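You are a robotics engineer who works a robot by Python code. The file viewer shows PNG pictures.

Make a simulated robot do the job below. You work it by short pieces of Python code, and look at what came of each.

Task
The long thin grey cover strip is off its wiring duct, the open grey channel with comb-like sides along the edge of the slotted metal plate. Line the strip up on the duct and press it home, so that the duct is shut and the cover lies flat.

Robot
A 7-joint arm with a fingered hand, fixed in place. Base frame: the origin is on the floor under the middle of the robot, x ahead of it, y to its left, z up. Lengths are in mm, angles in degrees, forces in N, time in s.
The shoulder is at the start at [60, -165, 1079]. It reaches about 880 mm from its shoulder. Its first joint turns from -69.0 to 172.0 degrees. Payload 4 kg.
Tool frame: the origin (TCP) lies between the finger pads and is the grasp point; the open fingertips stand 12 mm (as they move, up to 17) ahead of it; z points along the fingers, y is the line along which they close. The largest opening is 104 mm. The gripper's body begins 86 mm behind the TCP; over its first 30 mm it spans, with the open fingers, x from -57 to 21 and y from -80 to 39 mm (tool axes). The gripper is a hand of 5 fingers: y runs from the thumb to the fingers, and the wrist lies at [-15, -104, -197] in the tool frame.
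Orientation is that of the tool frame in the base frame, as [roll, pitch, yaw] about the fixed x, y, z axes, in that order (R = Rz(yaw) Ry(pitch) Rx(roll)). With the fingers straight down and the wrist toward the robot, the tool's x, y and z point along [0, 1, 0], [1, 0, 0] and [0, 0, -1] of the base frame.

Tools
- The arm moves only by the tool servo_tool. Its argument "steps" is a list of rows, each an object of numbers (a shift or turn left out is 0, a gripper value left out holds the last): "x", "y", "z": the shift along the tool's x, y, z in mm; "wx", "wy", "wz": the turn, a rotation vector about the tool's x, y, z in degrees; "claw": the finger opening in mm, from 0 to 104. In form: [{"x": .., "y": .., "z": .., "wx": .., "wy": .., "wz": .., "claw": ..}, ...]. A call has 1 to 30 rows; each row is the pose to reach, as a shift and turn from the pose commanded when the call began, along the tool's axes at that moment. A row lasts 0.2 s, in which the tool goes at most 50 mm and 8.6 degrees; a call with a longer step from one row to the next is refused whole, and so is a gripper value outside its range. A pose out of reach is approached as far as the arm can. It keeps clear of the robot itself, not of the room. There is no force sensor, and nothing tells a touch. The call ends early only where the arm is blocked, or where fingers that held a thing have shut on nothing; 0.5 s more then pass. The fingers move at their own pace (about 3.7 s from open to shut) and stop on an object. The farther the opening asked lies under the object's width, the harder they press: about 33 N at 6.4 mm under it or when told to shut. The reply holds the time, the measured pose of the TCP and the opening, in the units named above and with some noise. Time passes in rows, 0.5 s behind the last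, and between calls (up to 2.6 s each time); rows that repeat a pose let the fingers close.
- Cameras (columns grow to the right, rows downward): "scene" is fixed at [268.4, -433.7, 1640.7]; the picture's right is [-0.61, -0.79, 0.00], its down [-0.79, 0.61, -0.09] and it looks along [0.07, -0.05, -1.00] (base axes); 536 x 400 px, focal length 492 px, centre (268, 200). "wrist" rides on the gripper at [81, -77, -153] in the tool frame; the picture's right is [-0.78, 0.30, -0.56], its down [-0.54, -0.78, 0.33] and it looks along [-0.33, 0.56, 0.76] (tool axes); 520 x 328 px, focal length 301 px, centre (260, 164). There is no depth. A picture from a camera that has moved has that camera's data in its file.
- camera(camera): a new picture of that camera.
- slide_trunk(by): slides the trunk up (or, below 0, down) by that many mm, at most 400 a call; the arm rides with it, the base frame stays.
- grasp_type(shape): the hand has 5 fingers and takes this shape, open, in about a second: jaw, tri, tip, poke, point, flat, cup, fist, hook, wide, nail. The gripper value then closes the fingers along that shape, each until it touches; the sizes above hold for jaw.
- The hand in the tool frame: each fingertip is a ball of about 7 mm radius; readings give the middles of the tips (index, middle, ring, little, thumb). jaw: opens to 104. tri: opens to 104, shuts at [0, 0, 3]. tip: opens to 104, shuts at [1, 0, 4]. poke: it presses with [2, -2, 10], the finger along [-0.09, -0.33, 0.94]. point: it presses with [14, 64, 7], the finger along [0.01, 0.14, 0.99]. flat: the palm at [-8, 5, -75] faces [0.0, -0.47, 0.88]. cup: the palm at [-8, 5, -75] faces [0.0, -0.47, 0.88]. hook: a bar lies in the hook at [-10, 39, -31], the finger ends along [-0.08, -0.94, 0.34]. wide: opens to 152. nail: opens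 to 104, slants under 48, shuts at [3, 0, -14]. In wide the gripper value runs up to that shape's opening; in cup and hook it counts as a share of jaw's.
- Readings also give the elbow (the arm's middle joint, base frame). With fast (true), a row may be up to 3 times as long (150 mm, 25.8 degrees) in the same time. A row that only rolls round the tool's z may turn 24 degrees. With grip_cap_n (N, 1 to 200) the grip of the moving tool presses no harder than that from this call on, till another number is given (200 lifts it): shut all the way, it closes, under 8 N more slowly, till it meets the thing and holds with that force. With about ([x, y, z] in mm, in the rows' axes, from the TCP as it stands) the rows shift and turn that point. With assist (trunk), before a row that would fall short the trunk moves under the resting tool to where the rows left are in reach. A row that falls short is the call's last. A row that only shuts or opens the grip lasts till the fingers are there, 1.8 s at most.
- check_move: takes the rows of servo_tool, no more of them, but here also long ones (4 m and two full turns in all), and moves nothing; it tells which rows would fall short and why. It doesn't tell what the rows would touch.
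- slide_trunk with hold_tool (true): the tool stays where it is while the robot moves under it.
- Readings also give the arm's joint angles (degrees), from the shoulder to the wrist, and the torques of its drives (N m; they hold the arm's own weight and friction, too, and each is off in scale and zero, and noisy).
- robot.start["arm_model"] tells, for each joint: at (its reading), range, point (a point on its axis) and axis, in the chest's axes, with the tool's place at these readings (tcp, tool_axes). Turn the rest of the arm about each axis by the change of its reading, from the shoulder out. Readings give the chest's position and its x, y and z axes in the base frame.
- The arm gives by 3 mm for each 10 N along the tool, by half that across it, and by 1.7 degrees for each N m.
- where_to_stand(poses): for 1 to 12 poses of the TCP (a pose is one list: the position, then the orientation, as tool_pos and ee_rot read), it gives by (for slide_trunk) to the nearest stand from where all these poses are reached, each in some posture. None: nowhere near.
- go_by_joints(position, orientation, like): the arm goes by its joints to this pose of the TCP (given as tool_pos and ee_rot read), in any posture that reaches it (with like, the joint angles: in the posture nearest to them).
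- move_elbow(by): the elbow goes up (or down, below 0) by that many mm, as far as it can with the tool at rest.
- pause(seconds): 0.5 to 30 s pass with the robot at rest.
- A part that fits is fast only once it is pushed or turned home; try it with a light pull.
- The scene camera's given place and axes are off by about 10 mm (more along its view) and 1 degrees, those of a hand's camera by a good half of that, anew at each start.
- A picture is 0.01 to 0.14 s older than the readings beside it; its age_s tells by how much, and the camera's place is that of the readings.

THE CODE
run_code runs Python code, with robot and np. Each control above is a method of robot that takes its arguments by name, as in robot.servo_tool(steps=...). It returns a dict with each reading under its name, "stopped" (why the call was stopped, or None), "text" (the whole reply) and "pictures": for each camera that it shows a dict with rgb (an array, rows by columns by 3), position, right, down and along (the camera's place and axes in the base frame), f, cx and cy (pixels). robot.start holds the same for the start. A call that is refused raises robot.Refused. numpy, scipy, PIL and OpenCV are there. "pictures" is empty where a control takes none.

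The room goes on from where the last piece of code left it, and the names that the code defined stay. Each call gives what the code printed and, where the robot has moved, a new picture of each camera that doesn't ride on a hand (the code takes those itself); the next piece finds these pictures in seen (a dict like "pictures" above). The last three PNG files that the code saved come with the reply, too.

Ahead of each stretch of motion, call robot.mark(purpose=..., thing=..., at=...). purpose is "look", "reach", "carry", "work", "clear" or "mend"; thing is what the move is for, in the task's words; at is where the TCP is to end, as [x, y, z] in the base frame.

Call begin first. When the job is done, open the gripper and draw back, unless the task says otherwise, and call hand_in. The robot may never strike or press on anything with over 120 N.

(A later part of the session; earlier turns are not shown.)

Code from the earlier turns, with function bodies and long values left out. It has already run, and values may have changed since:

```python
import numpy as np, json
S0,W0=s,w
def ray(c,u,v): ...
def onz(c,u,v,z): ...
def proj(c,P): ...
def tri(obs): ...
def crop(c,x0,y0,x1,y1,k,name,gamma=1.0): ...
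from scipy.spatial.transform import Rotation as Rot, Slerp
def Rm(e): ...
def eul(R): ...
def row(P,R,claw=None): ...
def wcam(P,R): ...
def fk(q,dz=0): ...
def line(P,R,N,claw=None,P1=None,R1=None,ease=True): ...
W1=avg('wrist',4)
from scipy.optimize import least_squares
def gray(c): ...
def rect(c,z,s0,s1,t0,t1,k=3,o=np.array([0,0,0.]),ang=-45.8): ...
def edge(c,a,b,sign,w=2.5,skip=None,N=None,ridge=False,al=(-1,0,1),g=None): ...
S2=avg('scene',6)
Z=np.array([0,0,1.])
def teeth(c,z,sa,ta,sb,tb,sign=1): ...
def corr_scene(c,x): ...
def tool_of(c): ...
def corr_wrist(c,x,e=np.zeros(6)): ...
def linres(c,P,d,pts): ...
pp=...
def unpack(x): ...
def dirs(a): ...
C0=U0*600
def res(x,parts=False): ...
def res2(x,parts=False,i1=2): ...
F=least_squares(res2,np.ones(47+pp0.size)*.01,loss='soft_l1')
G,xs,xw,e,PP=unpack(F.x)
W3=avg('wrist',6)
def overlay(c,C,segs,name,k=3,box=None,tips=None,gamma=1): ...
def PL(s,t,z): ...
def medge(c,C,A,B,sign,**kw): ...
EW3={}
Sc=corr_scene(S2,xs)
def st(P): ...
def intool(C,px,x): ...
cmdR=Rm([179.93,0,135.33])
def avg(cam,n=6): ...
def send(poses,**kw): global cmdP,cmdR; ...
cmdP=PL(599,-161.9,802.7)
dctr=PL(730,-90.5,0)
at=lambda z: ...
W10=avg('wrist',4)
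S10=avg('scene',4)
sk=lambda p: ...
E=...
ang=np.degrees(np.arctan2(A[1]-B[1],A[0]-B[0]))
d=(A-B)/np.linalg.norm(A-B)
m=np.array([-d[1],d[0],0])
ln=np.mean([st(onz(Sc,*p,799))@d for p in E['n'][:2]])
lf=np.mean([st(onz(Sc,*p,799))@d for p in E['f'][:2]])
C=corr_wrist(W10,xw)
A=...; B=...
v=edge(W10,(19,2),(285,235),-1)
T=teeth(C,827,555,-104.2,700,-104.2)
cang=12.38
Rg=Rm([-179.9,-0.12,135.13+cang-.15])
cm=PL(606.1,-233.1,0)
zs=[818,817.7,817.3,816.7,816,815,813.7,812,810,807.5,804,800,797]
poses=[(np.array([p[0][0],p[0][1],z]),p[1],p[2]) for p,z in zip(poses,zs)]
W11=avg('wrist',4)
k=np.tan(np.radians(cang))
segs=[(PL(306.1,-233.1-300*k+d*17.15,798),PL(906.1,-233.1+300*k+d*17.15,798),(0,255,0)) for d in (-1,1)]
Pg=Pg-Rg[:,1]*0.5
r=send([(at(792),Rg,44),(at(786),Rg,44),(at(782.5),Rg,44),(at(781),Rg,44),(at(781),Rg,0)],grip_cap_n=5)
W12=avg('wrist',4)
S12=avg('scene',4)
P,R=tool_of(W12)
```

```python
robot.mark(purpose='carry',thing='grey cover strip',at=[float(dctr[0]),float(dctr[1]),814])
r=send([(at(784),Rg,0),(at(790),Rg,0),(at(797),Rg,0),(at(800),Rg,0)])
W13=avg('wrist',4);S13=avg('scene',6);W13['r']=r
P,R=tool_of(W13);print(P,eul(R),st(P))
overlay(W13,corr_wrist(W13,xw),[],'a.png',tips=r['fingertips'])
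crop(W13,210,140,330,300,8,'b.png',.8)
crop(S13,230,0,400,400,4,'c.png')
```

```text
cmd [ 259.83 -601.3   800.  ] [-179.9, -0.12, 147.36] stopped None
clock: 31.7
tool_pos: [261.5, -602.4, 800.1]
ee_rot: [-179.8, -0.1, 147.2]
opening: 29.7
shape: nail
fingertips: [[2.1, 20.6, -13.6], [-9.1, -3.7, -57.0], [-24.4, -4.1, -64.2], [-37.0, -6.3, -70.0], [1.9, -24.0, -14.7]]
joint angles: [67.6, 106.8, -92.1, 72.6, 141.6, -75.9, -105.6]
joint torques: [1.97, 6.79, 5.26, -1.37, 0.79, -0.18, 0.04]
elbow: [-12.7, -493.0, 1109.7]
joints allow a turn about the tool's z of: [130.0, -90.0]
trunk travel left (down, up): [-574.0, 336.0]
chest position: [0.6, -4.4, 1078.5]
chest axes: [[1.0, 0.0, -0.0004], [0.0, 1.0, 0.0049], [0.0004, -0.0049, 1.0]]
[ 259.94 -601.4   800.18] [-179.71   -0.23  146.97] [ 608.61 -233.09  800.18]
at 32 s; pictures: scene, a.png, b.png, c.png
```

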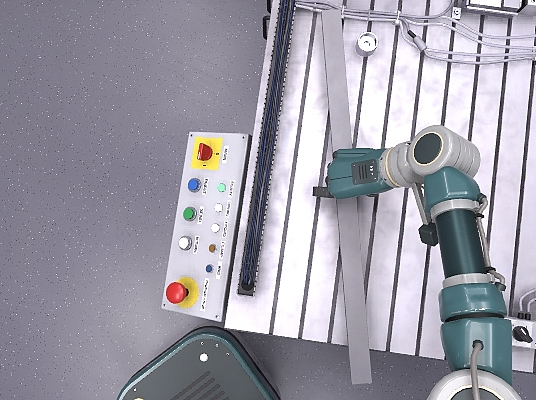

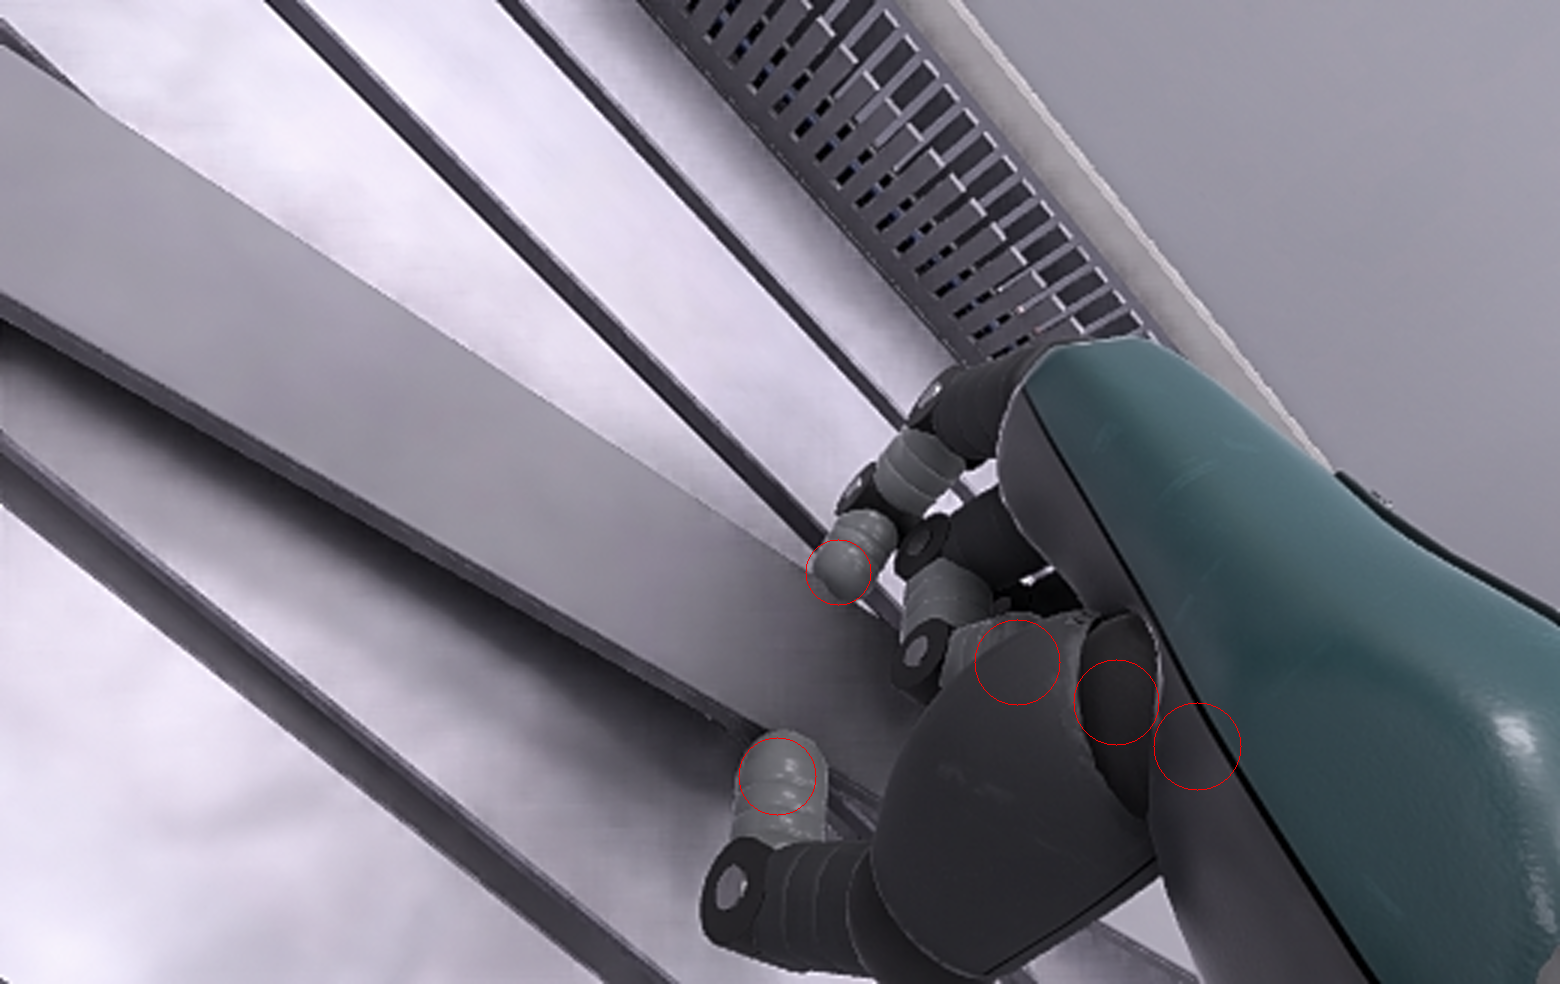

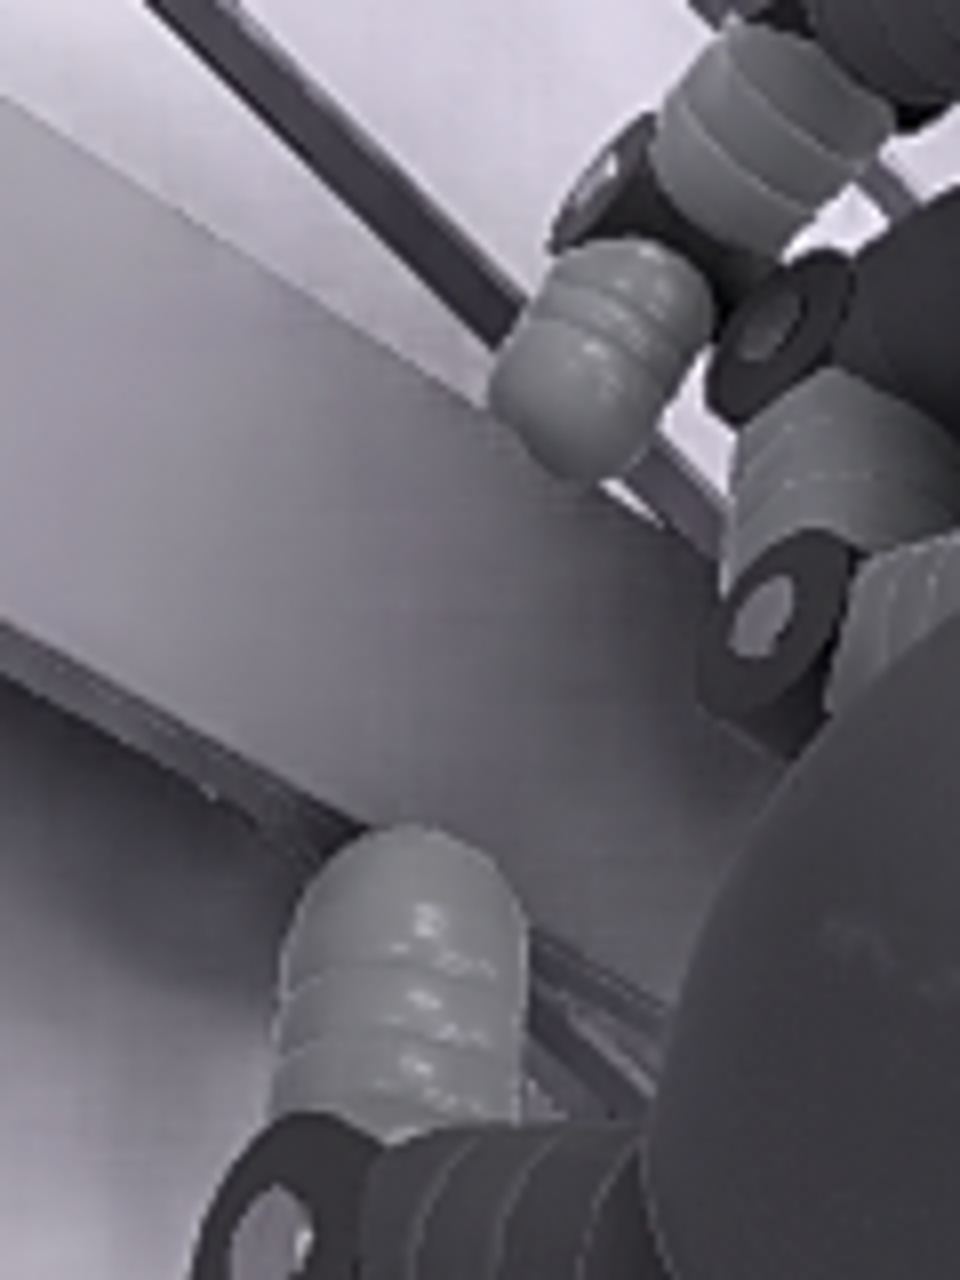

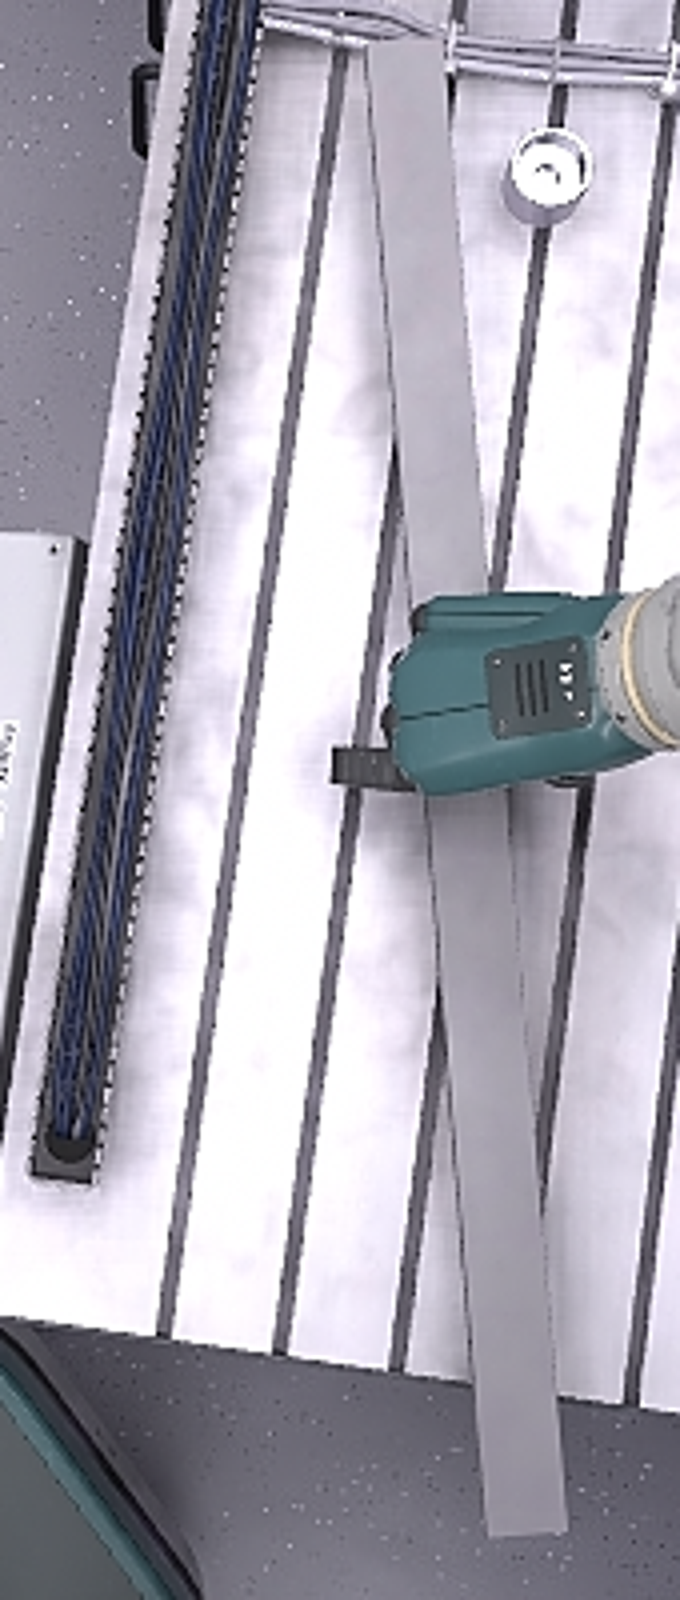

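```python
def res3(x,parts=False):
    o=res2(x[:-6],True);G,xs,xw,e,PP=unpack(x[:-6]);e3=x[-6:];c=corr_wrist(W3,xw,e3)
    uu,nn=dirs(G['th']);cu,cn=dirs(G['cth']);z0=G['z0']
    pl=lambda t,z:C0+nn*t+Z*z;cv=lambda t,z:C0+cn*t+Z*z;L={}
    for k in (1,2,3):
        L[f's{k}a']=(pl(G['t1']-(k-1)*G['pitch']+G['sw']/2,z0),uu);L[f's{k}b']=(pl(G['t1']-(k-1)*G['pitch']-G['sw']/2,z0),uu)
    L['cva']=(cv(G['tc']+G['wc']/2,z0+G['hc']),cu);L['cvt']=(cv(G['tc']-G['wc']/2,z0+G['hc']),cu);L['cvl']=(cv(G['tc']-G['wc']/2,z0),cu);L['dbot']=(pl(G['td']-G['wd']/2,z0),uu)
    for k,v in EW3.items(): o['W3'+k]=np.array(linres(c,*L[k],v[:2]))/.25
    o['p3']=np.r_[e3/[.6,.6,.6,.1,.1,.1],(G['pitch']-50)/.02]
    return o if parts else np.concatenate(list(o.values()))
F3=least_squares(res3,np.r_[F.x,np.zeros(6)],loss='soft_l1');print(F3.cost)
Gold,xsold,xwold=dict(G),xs.copy(),xw.copy()
G,xs,xw,e,PP=unpack(F3.x[:-6]);print({k:round(float(v),2) for k,v in G.items()},xs,xw,e,F3.x[-6:])
uu,nn=dirs(G['th']);Sc=corr_scene(S2,xs)
LC=G['sf']-G['sn'];WC=G['wc'];HC=G['hc'];print(LC,75*G['tp'])
B=np.stack([uu,nn,Z],1)
def covpose(p):  # centre of the top face (s,t,z), yaw, far-end-up pitch, +t-side-up roll
    return PL(*p[:3]),B@Rot.from_euler('ZYX',[p[3],-p[4],p[5]],degrees=True).as_matrix()
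def cpt(p,a,b,c): P,R=covpose(p);return P+R@[a,b,c]
def covsegs(p,col=(0,255,0)):
    h=LC/2;w=WC/2
    return [(cpt(p,-h,w,0),cpt(p,h,w,0),col),(cpt(p,-h,-w,0),cpt(p,h,-w,0),col),(cpt(p,-h,-w,-HC),cpt(p,h,-w,-HC),col),(cpt(p,-h,w,0),cpt(p,-h,-w,0),col),(cpt(p,h,w,0),cpt(p,h,-w,0),col)]
def wedges(W,w=3):
    return dict(a=edge(W,(35,37),(230,166),-1,w=w),t=edge(W,(2,98),(245,240),-1,w=w),l=edge(W,(2,106),(200,220),0+(1 if W is W12 else -1),w=2))
for W in (W12,W13):
    for k,v in wedges(W).items(): print(k,v)
sk=lambda p:140<p[1]<205
for S,z,dn_,df_,dx in ((S12,G['z0']+HC,0,0,0),(S13,G['z0']+HC+17.3,1.5,-6,2)):
    E=dict(b=edge(S,(342.5+dx,62),(368.5+dx*.6,342),-1,skip=sk,w=2),n=edge(S,(354.5,382.5+dn_),(370,381.6+dn_),-1,w=2),f=edge(S,(323+dx,17+df_),(337+dx,16+df_),1 if S is S12 else -1,w=1.5))
    for k,v in E.items(): print(k,v,st(onz(Sc,*v[0],z)),st(onz(Sc,*v[1],z)))
crop(S13,305,0,355,35,20,'a.png');crop(S12,305,0,355,35,20,'b.png')
```

```text
26.386762387703772
{'th': -44.88, 'z0': 790.17, 't1': -141.8, 'pitch': 50.0, 'sw': 7.56, 'td': -90.14, 'wd': 29.91, 'hd': 37.23, 's0': 415.48, 'tp': 8.51, 'cth': -44.9, 'tc': -161.84, 'wc': 33.61, 'hc': 7.76, 'sn': 280.5, 'sf': 917.92, 'spn': 349.12} [-5.68 -5.5   4.81 -0.13 -0.18  0.9 ] [ 3.43  1.47 -3.08 -0.09 -0.6  -0.46] [[-0.07  0.02  0.03  0.01  0.02  0.01]
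 [ 0.51 -0.35  0.35  0.01 -0.14 -0.03]
 [-0.87  0.12 -0.33 -0.05  0.08  0.03]] [ 0.25  0.25 -0.07  0.02 -0.02 -0.02]
637.4213998865472 637.9436890989082
a (array([36.62, 34.55]), array([231.11, 164.33]), 0.08950075700900006)
t (array([ 2.32, 97.45]), array([246.15, 238.03]), 0.05257292585386697)
l (array([  2.16, 105.73]), array([200.84, 218.53]), 0.04918666509475189)
a (array([34.94, 37.09]), array([230.61, 165.07]), 0.04458536198182994)
t (array([ 1.86, 98.23]), array([246.29, 237.8 ]), 0.051410689329910886)
l (array([  1.62, 106.66]), array([200.72, 218.75]), 0.05651828550052823)
b (array([342.51,  62.  ]), array([369.44, 341.91]), 0.19935814316139733) [ 837.57 -201.05  797.93] [ 361.83 -307.68  797.93]
n (array([354.5 , 382.58]), array([370.  , 381.54]), 0.12056138083294923) [ 292.37 -291.08  797.93] [ 297.7  -316.49  797.93]
f (array([323.01,  17.14]), array([337.01,  16.09]), 0.10219552784253001) [ 914.88 -155.95  797.93] [ 920.37 -180.52  797.93]
b (array([345.26,  61.93]), array([369.44, 342.02]), 0.277399530875714) [ 831.4  -204.05  815.23] [ 364.39 -303.79  815.23]
n (array([354.51, 384.21]), array([370.01, 383.33]), 0.07881311944768216) [ 293.96 -287.85  815.23] [ 298.92 -312.78  815.23]
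f (array([325.07,  11.94]), array([339.08,  11.08]), 0.2183031681579074) [ 916.28 -157.47  815.23] [ 921.31 -181.63  815.23]
at 32 s; pictures: a.png, b.png
```

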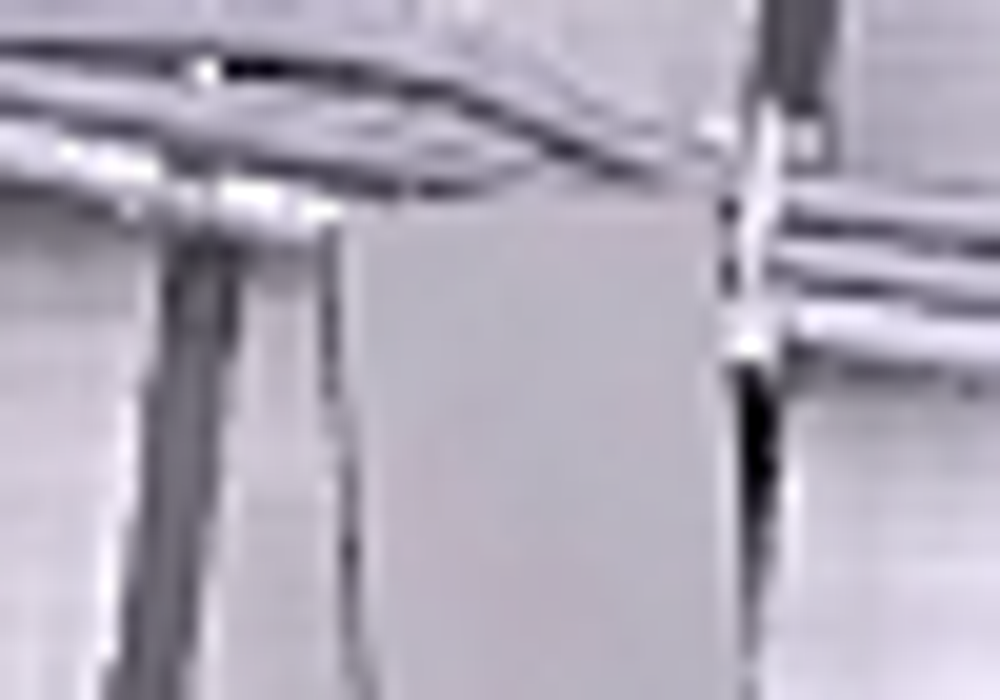

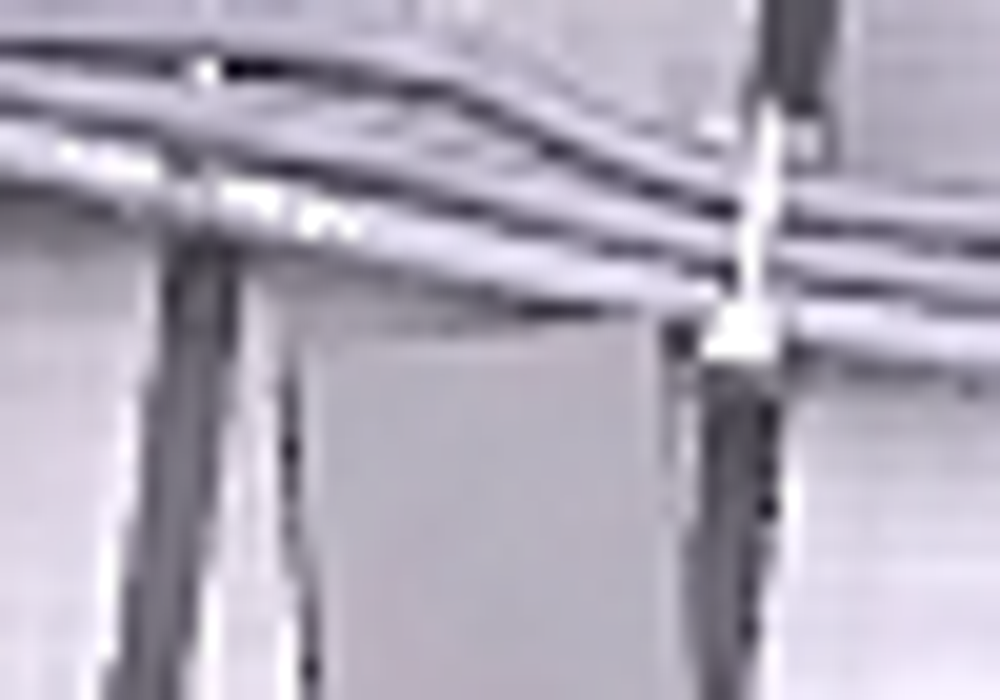

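```python
ZT=G['z0']+G['hd'];TD=G['td'];SD0=G['s0']-G['tp']/2;SDC=SD0+75*G['tp']/2;print(ZT,TD,SD0,SDC)
def fit(W,plines,wE,sE,p0,ppts=[],verbose=True,prior=None):
    def f(x):
        p=p0+x[:6]-1;C=corr_wrist(W,xw,x[6:]-1);P,R=covpose(p);h=LC/2;w=WC/2
        L=dict(a=(cpt(p,0,w,0),R[:,0]),t=(cpt(p,0,-w,0),R[:,0]),l=(cpt(p,0,-w,-HC),R[:,0]),n=(cpt(p,-h,0,0),R[:,1]),f=(cpt(p,h,0,0),R[:,1]));L['b']=L['t']
        s0=st(C['P'])[0];o=[]
        for (t,z),v in plines: o+=list(np.array(linres(C,PL(s0,t,z),uu,v[:2]))/.25)
        for P_,q in ppts: o+=list((proj(C,P_)-q)/.8)
        for k,v in wE.items(): o+=list(np.array(linres(C,*L[k[0]],v[:2]))/.15)
        for k,v in sE.items(): o+=list(np.array(linres(Sc,*L[k[0]],v[:2]))/(.25 if k!='f' else .4))
        o+=list((x[6:]-1)/[.8,.8,.8,.12,.12,.12]);o+=list((x[:6]-1)/(prior if prior is not None else [20,20,1.5,5,5,3]))
        return np.array(o)
    F=least_squares(f,np.ones(12),loss='soft_l1');sd=np.sqrt(np.diag(np.linalg.inv(F.jac.T@F.jac)))
    p=p0+F.x[:6]-1;C=corr_wrist(W,xw,F.x[6:]-1)
    if verbose: print('cover',p,'+-',sd[:6]);print('tool',st(C['P']),eul(C['R']),'maxres',np.abs(F.fun).max().round(2))
    return p,C
def slots(W,ks,sa,sb):
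    C=corr_wrist(W,xw);out=[]
    for k,a,b in zip(ks,sa,sb):
        for d,sg in ((1,-1),(-1,1)):
            t=G['t1']-50*(k-1)+d*G['sw']/2
            out.append(((t,G['z0']),medge(W,C,PL(a,t,G['z0']),PL(b,t,G['z0']),sg,w=3)))
    return out
sk=lambda p:140<p[1]<205
E13=dict(b=edge(S13,(345.3,62),(369.5,342),-1,skip=sk,w=1.5),a2=edge(S13,(349.2,352),(351.8,382),-1,w=2),b2=edge(S13,(369.8,354),(372,381),1,w=2),n=edge(S13,(354.5,384),(370,383.1),-1,w=2),f=((323.5,10.9),(339,9.8)))
E12=dict(b=edge(S12,(342.5,62),(369.4,342),-1,skip=sk,w=1.5),a2=edge(S12,(349.5,352),(352.3,380),-1,w=2),b2=edge(S12,(370,354),(372.3,379),1,w=2),n=edge(S12,(354.5,382.5),(370,381.6),-1,w=2),f=((323,17.14),(337,16.09)))
p12,C12=fit(W12,slots(W12,(1,2,4),(490,465,500),(580,590,570)),wedges(W12),E12,np.array([606,-235,798,12.5,0,0]))
p13,C13=fit(W13,slots(W13,(1,2,4),(470,445,500),(580,590,570)),wedges(W13),E13,np.array([606,-235,815.2,12.2,0,0]))
for p,C in ((p12,C12),(p13,C13)):
    P,R=covpose(p);print(C['R'].T@(P-C['P']),eul(C['R'].T@R))
overlay(W13,C13,covsegs(p13),'a.png')
```

```text
827.395080549796 -90.13886353087752 411.2223660334241 730.1942105828782
cover [ 606.25 -235.01  798.31   12.54   -0.01   -0.23] +- [0.38 0.22 0.45 0.05 0.16 0.39]
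tool [ 608.23 -233.37  782.56] [-179.83   -0.19  147.1 ] maxres 5.79
cover [ 605.65 -234.45  815.15   12.2     1.47   -1.1 ] +- [0.37 0.2  0.42 0.05 0.13 0.37]
tool [ 608.68 -232.85  799.95] [-179.8    -0.13  147.11] maxres 5.96
[  2.32  -1.24 -15.74] [179.94   0.18 179.44]
[  3.33  -0.98 -15.19] [179.1    1.6  179.79]
at 32 s; pictures: a.png
```

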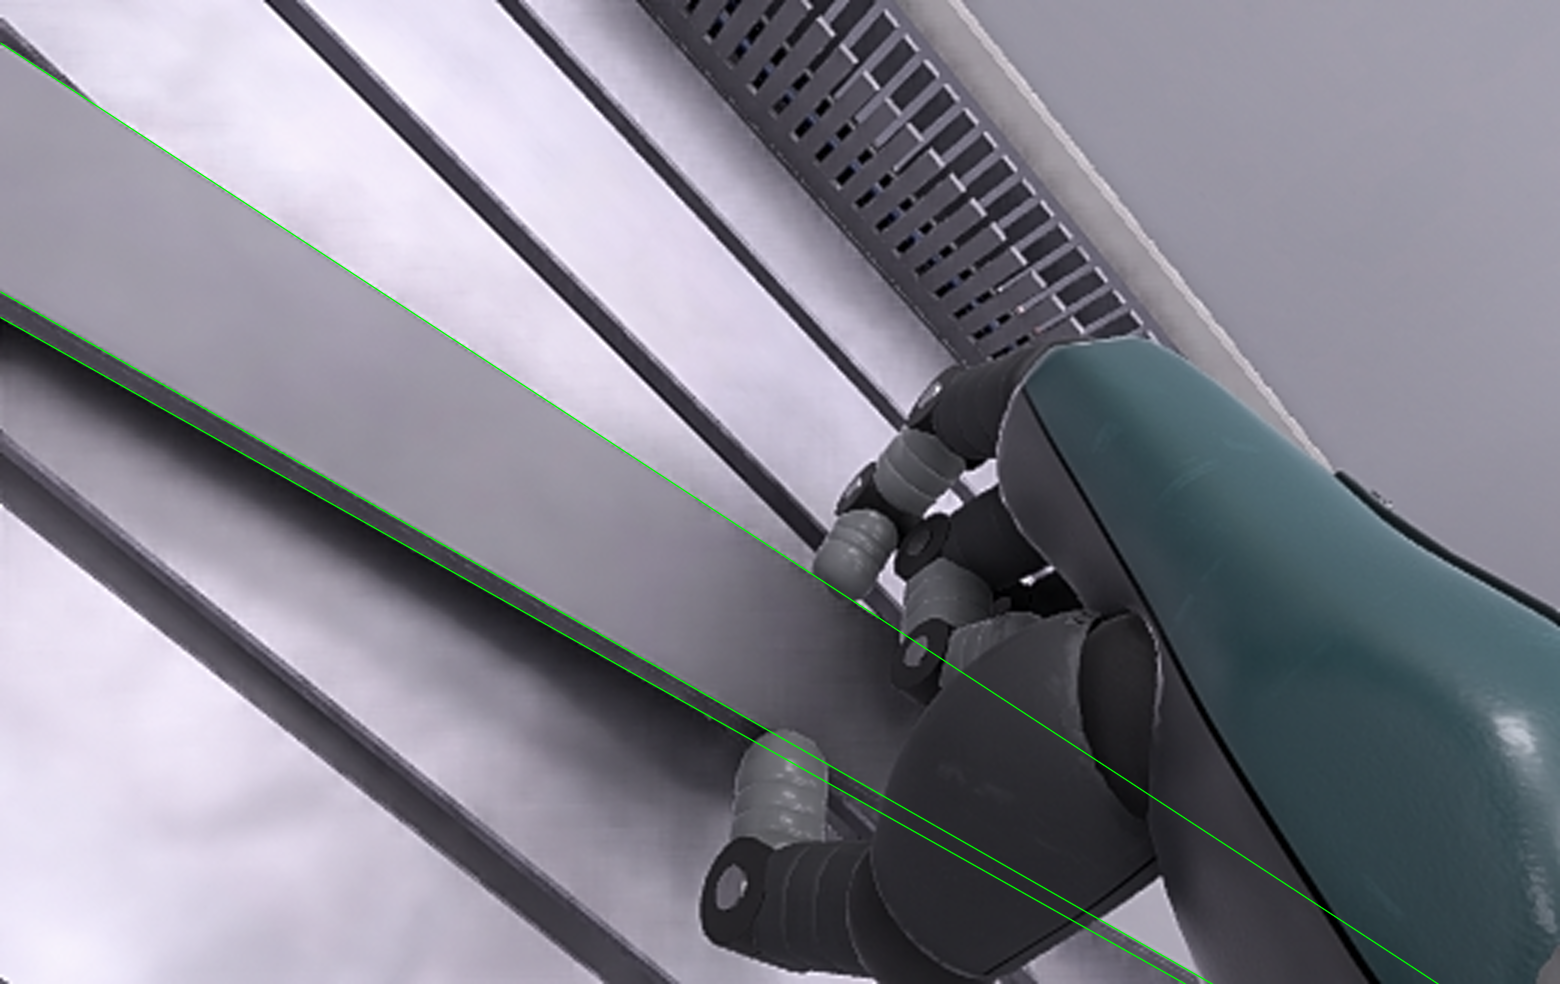

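```python
Ca,Cb=corr_wrist(W0,xw,e[0]),corr_wrist(W1,xw,e[1])
for z in (790,830,870):
    print(z,'blue W0',st(onz(Ca,378,301,z)),'W1 blue',st(onz(Cb,305+750/15,280+680/15,z)),'W1 box',st(onz(Cb,305+890/15,280+635/15,z)),st(onz(Cb,305+1380/15,280+660/15,z)))
P,R=covpose(p13);hP=C13['R'].T@(P-C13['P']);hR=C13['R'].T@R
def cmd_for(ptarget,pnow):
    # rigid correction of the commanded pose that takes the cover from pnow to ptarget
    P1,R1=covpose(pnow);P2,R2=covpose(ptarget);D=R2@R1.T
    return P2+D@(cmdP-P1),D@cmdR
N=18;ts=np.arange(1,N+1)/N;ss=lambda t,a,b:(lambda x:3*x*x-2*x**3)(np.clip((t-a)/(b-a),0,1))
pT=np.array([SDC,TD,ZT+HC+14,0,0,0])
path=[]
for t in ts:
    p=p13.copy();f=ss(t,.15,.92);g=ss(t,.25,1)
    p[0]+=(pT[0]-p13[0])*g;p[1]+=(pT[1]-p13[1])*f;p[3]*=1-f;p[4:]*=1-ss(t,0,.4)
    p[2]+=(863-p13[2])*ss(t,0,.45)+(pT[2]-863)*ss(t,.7,1);path.append(p)
    print(p,st(cpt(p,LC/2,0,-HC)),st(cpt(p,-LC/2,0,-HC)))
poses=[(*cmd_for(p,p13),0) for p in path]
print(robot.check_move(steps=[row(*p) for p in poses]+[row(poses[-1][0]-Z*35,poses[-1][1])])['text'])
```

```text
790 blue W0 [1063.48 -198.42  790.  ] W1 blue [1029.92 -124.51  790.  ] W1 box [1056.28 -113.23  790.  ] [1160.92  -92.32  790.  ]
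830 blue W0 [1013.51 -175.25  830.  ] W1 blue [ 982.56 -132.45  830.  ] W1 box [1006.49 -122.21  830.  ] [1101.44 -103.24  830.  ]
870 blue W0 [ 963.53 -152.07  870.  ] W1 blue [ 935.2  -140.39  870.  ] W1 box [ 956.69 -131.19  870.  ] [1041.95 -114.15  870.  ]
[ 605.65 -234.45  817.16   12.2     1.39   -1.04] [ 917.28 -167.2   817.14] [ 294.45 -301.9   801.66]
[ 605.65 -234.45  822.46   12.2     1.19   -0.89] [ 917.28 -167.18  821.33] [ 294.39 -301.89  808.08]
[ 605.65 -234.25  829.98   12.19    0.92   -0.69] [ 917.28 -167.04  827.32] [ 294.3  -301.58  817.13]
[ 605.65 -230.88  838.63   11.9     0.61   -0.46] [ 917.59 -165.2   834.28] [ 293.9  -296.65  827.47]
[ 606.15 -223.85  847.34   11.31    0.33   -0.25] [ 918.72 -161.38  841.4 ] [ 293.68 -286.36  837.76]
[ 609.92 -213.8   855.02   10.46    0.11   -0.08] [ 923.36 -155.96  847.86] [ 296.52 -271.66  846.65]
[ 616.88 -201.4   860.59    9.41    0.     -0.  ] [ 931.31 -149.3   852.85] [ 302.46 -253.5   852.81]
[ 626.43 -187.28  862.98    8.21    0.     -0.  ] [ 941.87 -141.74  855.22] [ 310.98 -232.82  855.22]
[ 637.94 -172.11  863.      6.93    0.     -0.  ] [ 954.32 -133.64  855.24] [ 321.56 -210.57  855.24]
[ 650.82 -156.52  863.      5.61    0.     -0.  ] [ 968.01 -125.34  855.24] [ 333.64 -187.7   855.24]
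[ 664.47 -141.18  863.      4.32    0.     -0.  ] [ 982.27 -117.19  855.24] [ 346.66 -165.16  855.24]
[ 678.26 -126.72  863.      3.09    0.     -0.  ] [ 996.51 -109.52  855.24] [ 360.01 -143.92  855.24]
[ 691.6  -113.81  862.78    2.      0.     -0.  ] [1010.11 -102.68  855.02] [ 373.08 -124.94  855.02]
[ 703.87 -103.09  860.69    1.1     0.     -0.  ] [1022.52  -97.    852.93] [ 385.22 -109.18  852.93]
[714.48 -95.21 857.23   0.43   0.    -0.  ] [1033.18  -92.83  849.47] [395.78 -97.6  849.47]
[722.8  -90.83 853.45   0.06   0.    -0.  ] [1041.51  -90.5   845.69] [404.09 -91.15 845.69]
[728.25 -90.14 850.4    0.     0.    -0.  ] [1046.96  -90.14  842.64] [409.53 -90.14 842.64]
[730.19 -90.14 849.15   0.     0.    -0.  ] [1048.9   -90.14  841.4 ] [411.48 -90.14 841.4 ]
every row is in reach
fingertips at the last pose, as now bent (base frame): [[464.0, -572.0, 814.0], [456.0, -598.0, 857.0], [466.0, -611.0, 863.0], [473.0, -620.0, 869.0], [433.0, -604.0, 815.0]]
at 32 s; pictures: scene
```

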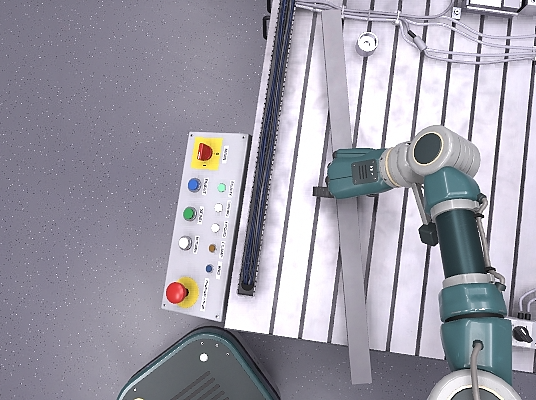

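```python
N=24;ts=np.arange(1,N+1)/N;path=[]
pT=np.array([SDC-.5,TD,ZT+HC+14,0,0,0])
for t in ts:
    p=p13.copy();f=ss(t,.08,.68);g=ss(t,.45,1)
    p[0]+=(pT[0]-p13[0])*g;p[1]+=(pT[1]-p13[1])*f;p[3]*=1-ss(t,.1,.72);p[4:]*=1-ss(t,0,.35)
    p[2]+=(861-p13[2])*ss(t,0,.35)+(pT[2]-861)*ss(t,.7,1);path.append(p)
print(np.array([st(cpt(p,LC/2,0,-HC)) for p in path])[8:20])
poses=[(*cmd_for(p,p13),0) for p in path]
robot.mark(purpose='carry',thing='grey cover strip',at=[float(poses[-1][0][0]),float(poses[-1][0][1]),814])
r=send(poses)
W14=avg('wrist',4);S14=avg('scene',6);W14['r']=r
overlay(W14,corr_wrist(W14,xw),covsegs(pT),'a.png')
overlay(S14,Sc,[],'b.png',k=4,box=(200,0,400,320))
```

```text
[[ 921.9  -124.53  853.24]
 [ 922.67 -116.34  853.24]
 [ 923.38 -108.64  853.24]
 [ 926.65 -101.75  853.24]
 [ 933.26  -96.    853.24]
 [ 942.59  -91.73  853.24]
 [ 954.02  -89.26  853.24]
 [ 966.94  -88.93  853.24]
 [ 980.75  -90.07  853.21]
 [ 994.82  -90.14  852.36]
 [1008.5   -90.14  850.6 ]
 [1021.14  -90.14  848.3 ]]
cmd [ 449.19 -586.69  833.95] [179.0, -1.59, 135.19] stopped None
clock: 37.6
tool_pos: [450.2, -587.1, 834.4]
ee_rot: [178.9, -1.5, 135.2]
opening: 29.6
shape: nail
fingertips: [[2.1, 20.6, -13.6], [-9.1, -3.7, -57.0], [-24.4, -4.1, -64.2], [-37.0, -6.3, -70.0], [1.4, -24.1, -14.8]]
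joint angles: [68.4, 82.9, -72.8, 54.2, 128.1, -77.5, -80.0]
joint torques: [8.56, 6.56, 5.51, -0.18, 0.84, 0.13, 0.06]
elbow: [115.5, -498.4, 1062.4]
joints allow a turn about the tool's z of: [230.0, -30.0]
trunk travel left (down, up): [-574.0, 336.0]
chest position: [2.1, -5.3, 1079.0]
chest axes: [[1.0, 0.0, -0.0015], [0.0, 1.0, 0.0049], [0.0015, -0.0049, 1.0]]
at 38 s; pictures: scene, a.png, b.png
```

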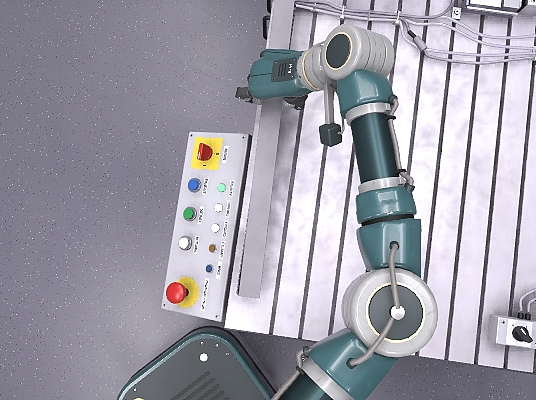

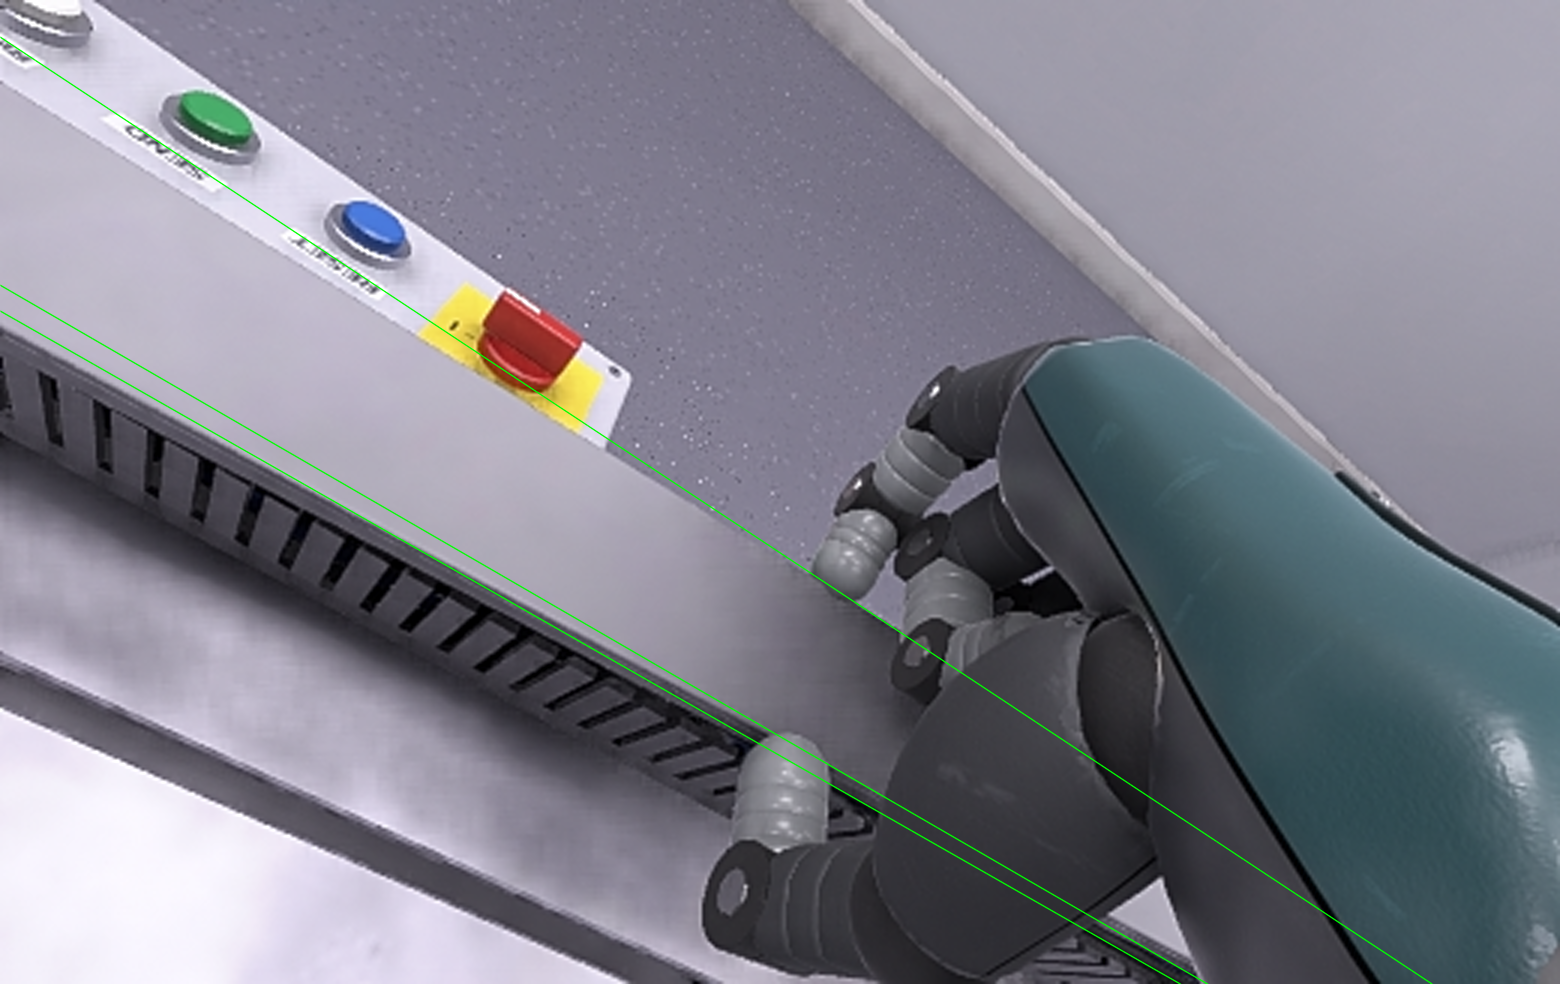

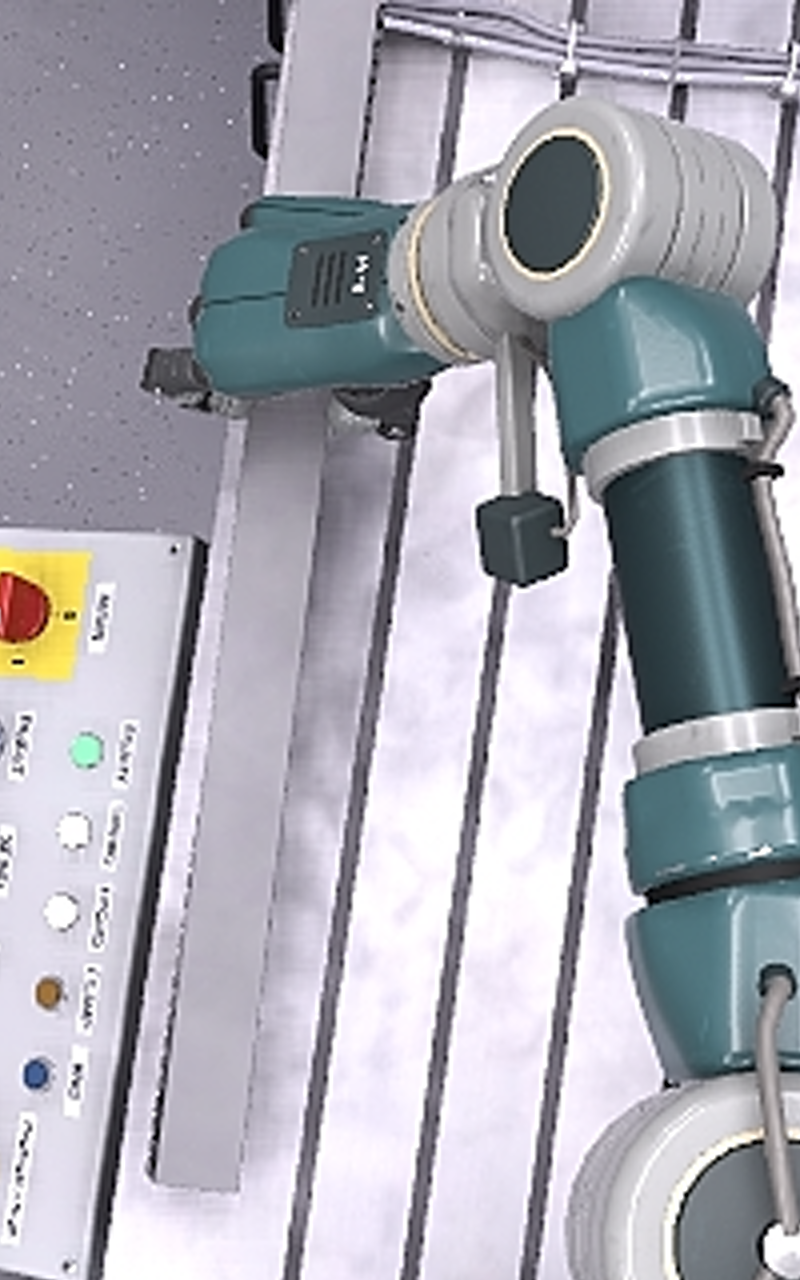

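```python
wE=dict(a=edge(W14,(2,30),(255,181),-1,w=3),t=edge(W14,(2,108.5),(240,238.5),-1,w=3))
sk=lambda p:46<p[1]<112
sE=dict(b=edge(S14,(294.5,2),(259.5,295),-1,skip=sk,w=1.5),a=edge(S14,(260.5,110),(239,293),-1,w=1.5),n=edge(S14,(240.5,296),(257.5,298),1,w=2))
for E in (wE,sE):
    for k,v in E.items(): print(k,v)
def plines14(W):
    C=corr_wrist(W,xw);s=st(C['P'])[0]
    pl=slots(W,(1,),(s-100,),(s-15,))
    pl.append(((TD-G['wd']/2,G['z0']),medge(W,C,PL(s-120,TD-G['wd']/2,G['z0']),PL(s+10,TD-G['wd']/2,G['z0']),1,w=3)))
    return pl
pl=plines14(W14)
for q in pl: print(q)
keys=list(pp.keys());C=corr_wrist(W14,xw)
for k in ('green','blue','scr1','y1','y2'): print(k,proj(C,PP[keys.index(k)])*3)
ppts=[(PP[keys.index(k)],np.array(q)/3) for k,q in (('green',(216,113)),('blue',(374,224)),('scr1',(615,371)),('y1',(466,284)),('y2',(604,378)))]
p14,C14=fit(W14,pl,wE,sE,pT,ppts)
P,R=covpose(p14);print(C14['R'].T@(P-C14['P']),eul(C14['R'].T@R))
print('near lips',st(cpt(p14,-LC/2,WC/2,-HC)),st(cpt(p14,-LC/2,-WC/2,-HC)),'far',st(cpt(p14,LC/2,0,-HC)))
dsegs=[(PL(SD0,TD+d*G['wd']/2,ZT),PL(SD0+LC,TD+d*G['wd']/2,ZT),(255,0,0)) for d in (-1,1)]+[(PL(SD0,TD-15,ZT),PL(SD0,TD+15,ZT),(255,0,0))]
overlay(W14,C14,covsegs(p14)+dsegs[:1],'a.png',gamma=.7)
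overlay(S14,Sc,covsegs(p14)+dsegs,'b.png',k=16,box=(225,240,285,305))
crop(W14,0,90,150,220,9,'c.png',.6)
```

```text
a (array([ 2.82, 28.62]), array([254.34, 182.11]), 0.08963895965121038)
t (array([  1.44, 109.53]), array([240.99, 236.69]), 0.047770659913410896)
b (array([296.04,   2.18]), array([260.72, 295.15]), 0.12537004590422018)
a (array([262.42, 110.23]), array([238.92, 292.99]), 0.19272374327864672)
n (array([240.44, 296.55]), array([257.45, 298.42]), 0.11178954152050158)
((np.float64(-138.0171388060602), np.float64(790.1660639286273)), (array([ 40.79, 235.93]), array([178.55, 299.17]), 0.07992764031743183))
((np.float64(-145.57578356343953), np.float64(790.1660639286273)), (array([ 30.36, 249.27]), array([173.06, 311.72]), 0.04709993808243107))
((np.float64(-105.09419960608422), np.float64(790.1660639286273)), (array([ 47.29, 166.41]), array([229.4 , 266.16]), 2.8430510051155498))
green [219.83 116.47]
blue [378.4  225.15]
scr1 [619.3  367.81]
y1 [471.34 282.94]
y2 [609.69 373.45]
cover [729.36 -91.85 852.89   1.2    1.94  -1.21] +- [0.44 0.31 1.   0.09 0.29 0.73]
tool [732.42 -88.2  833.94] [178.8   -1.39 135.3 ] maxres 7.24
[  3.54  -3.25 -18.94] [177.57   3.31 178.91]
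near lips [410.83 -81.87 833.99] [ 411.5  -115.46  834.7 ] far [1048.08  -85.36  855.93]
at 38 s; pictures: a.png, b.png, c.png
```

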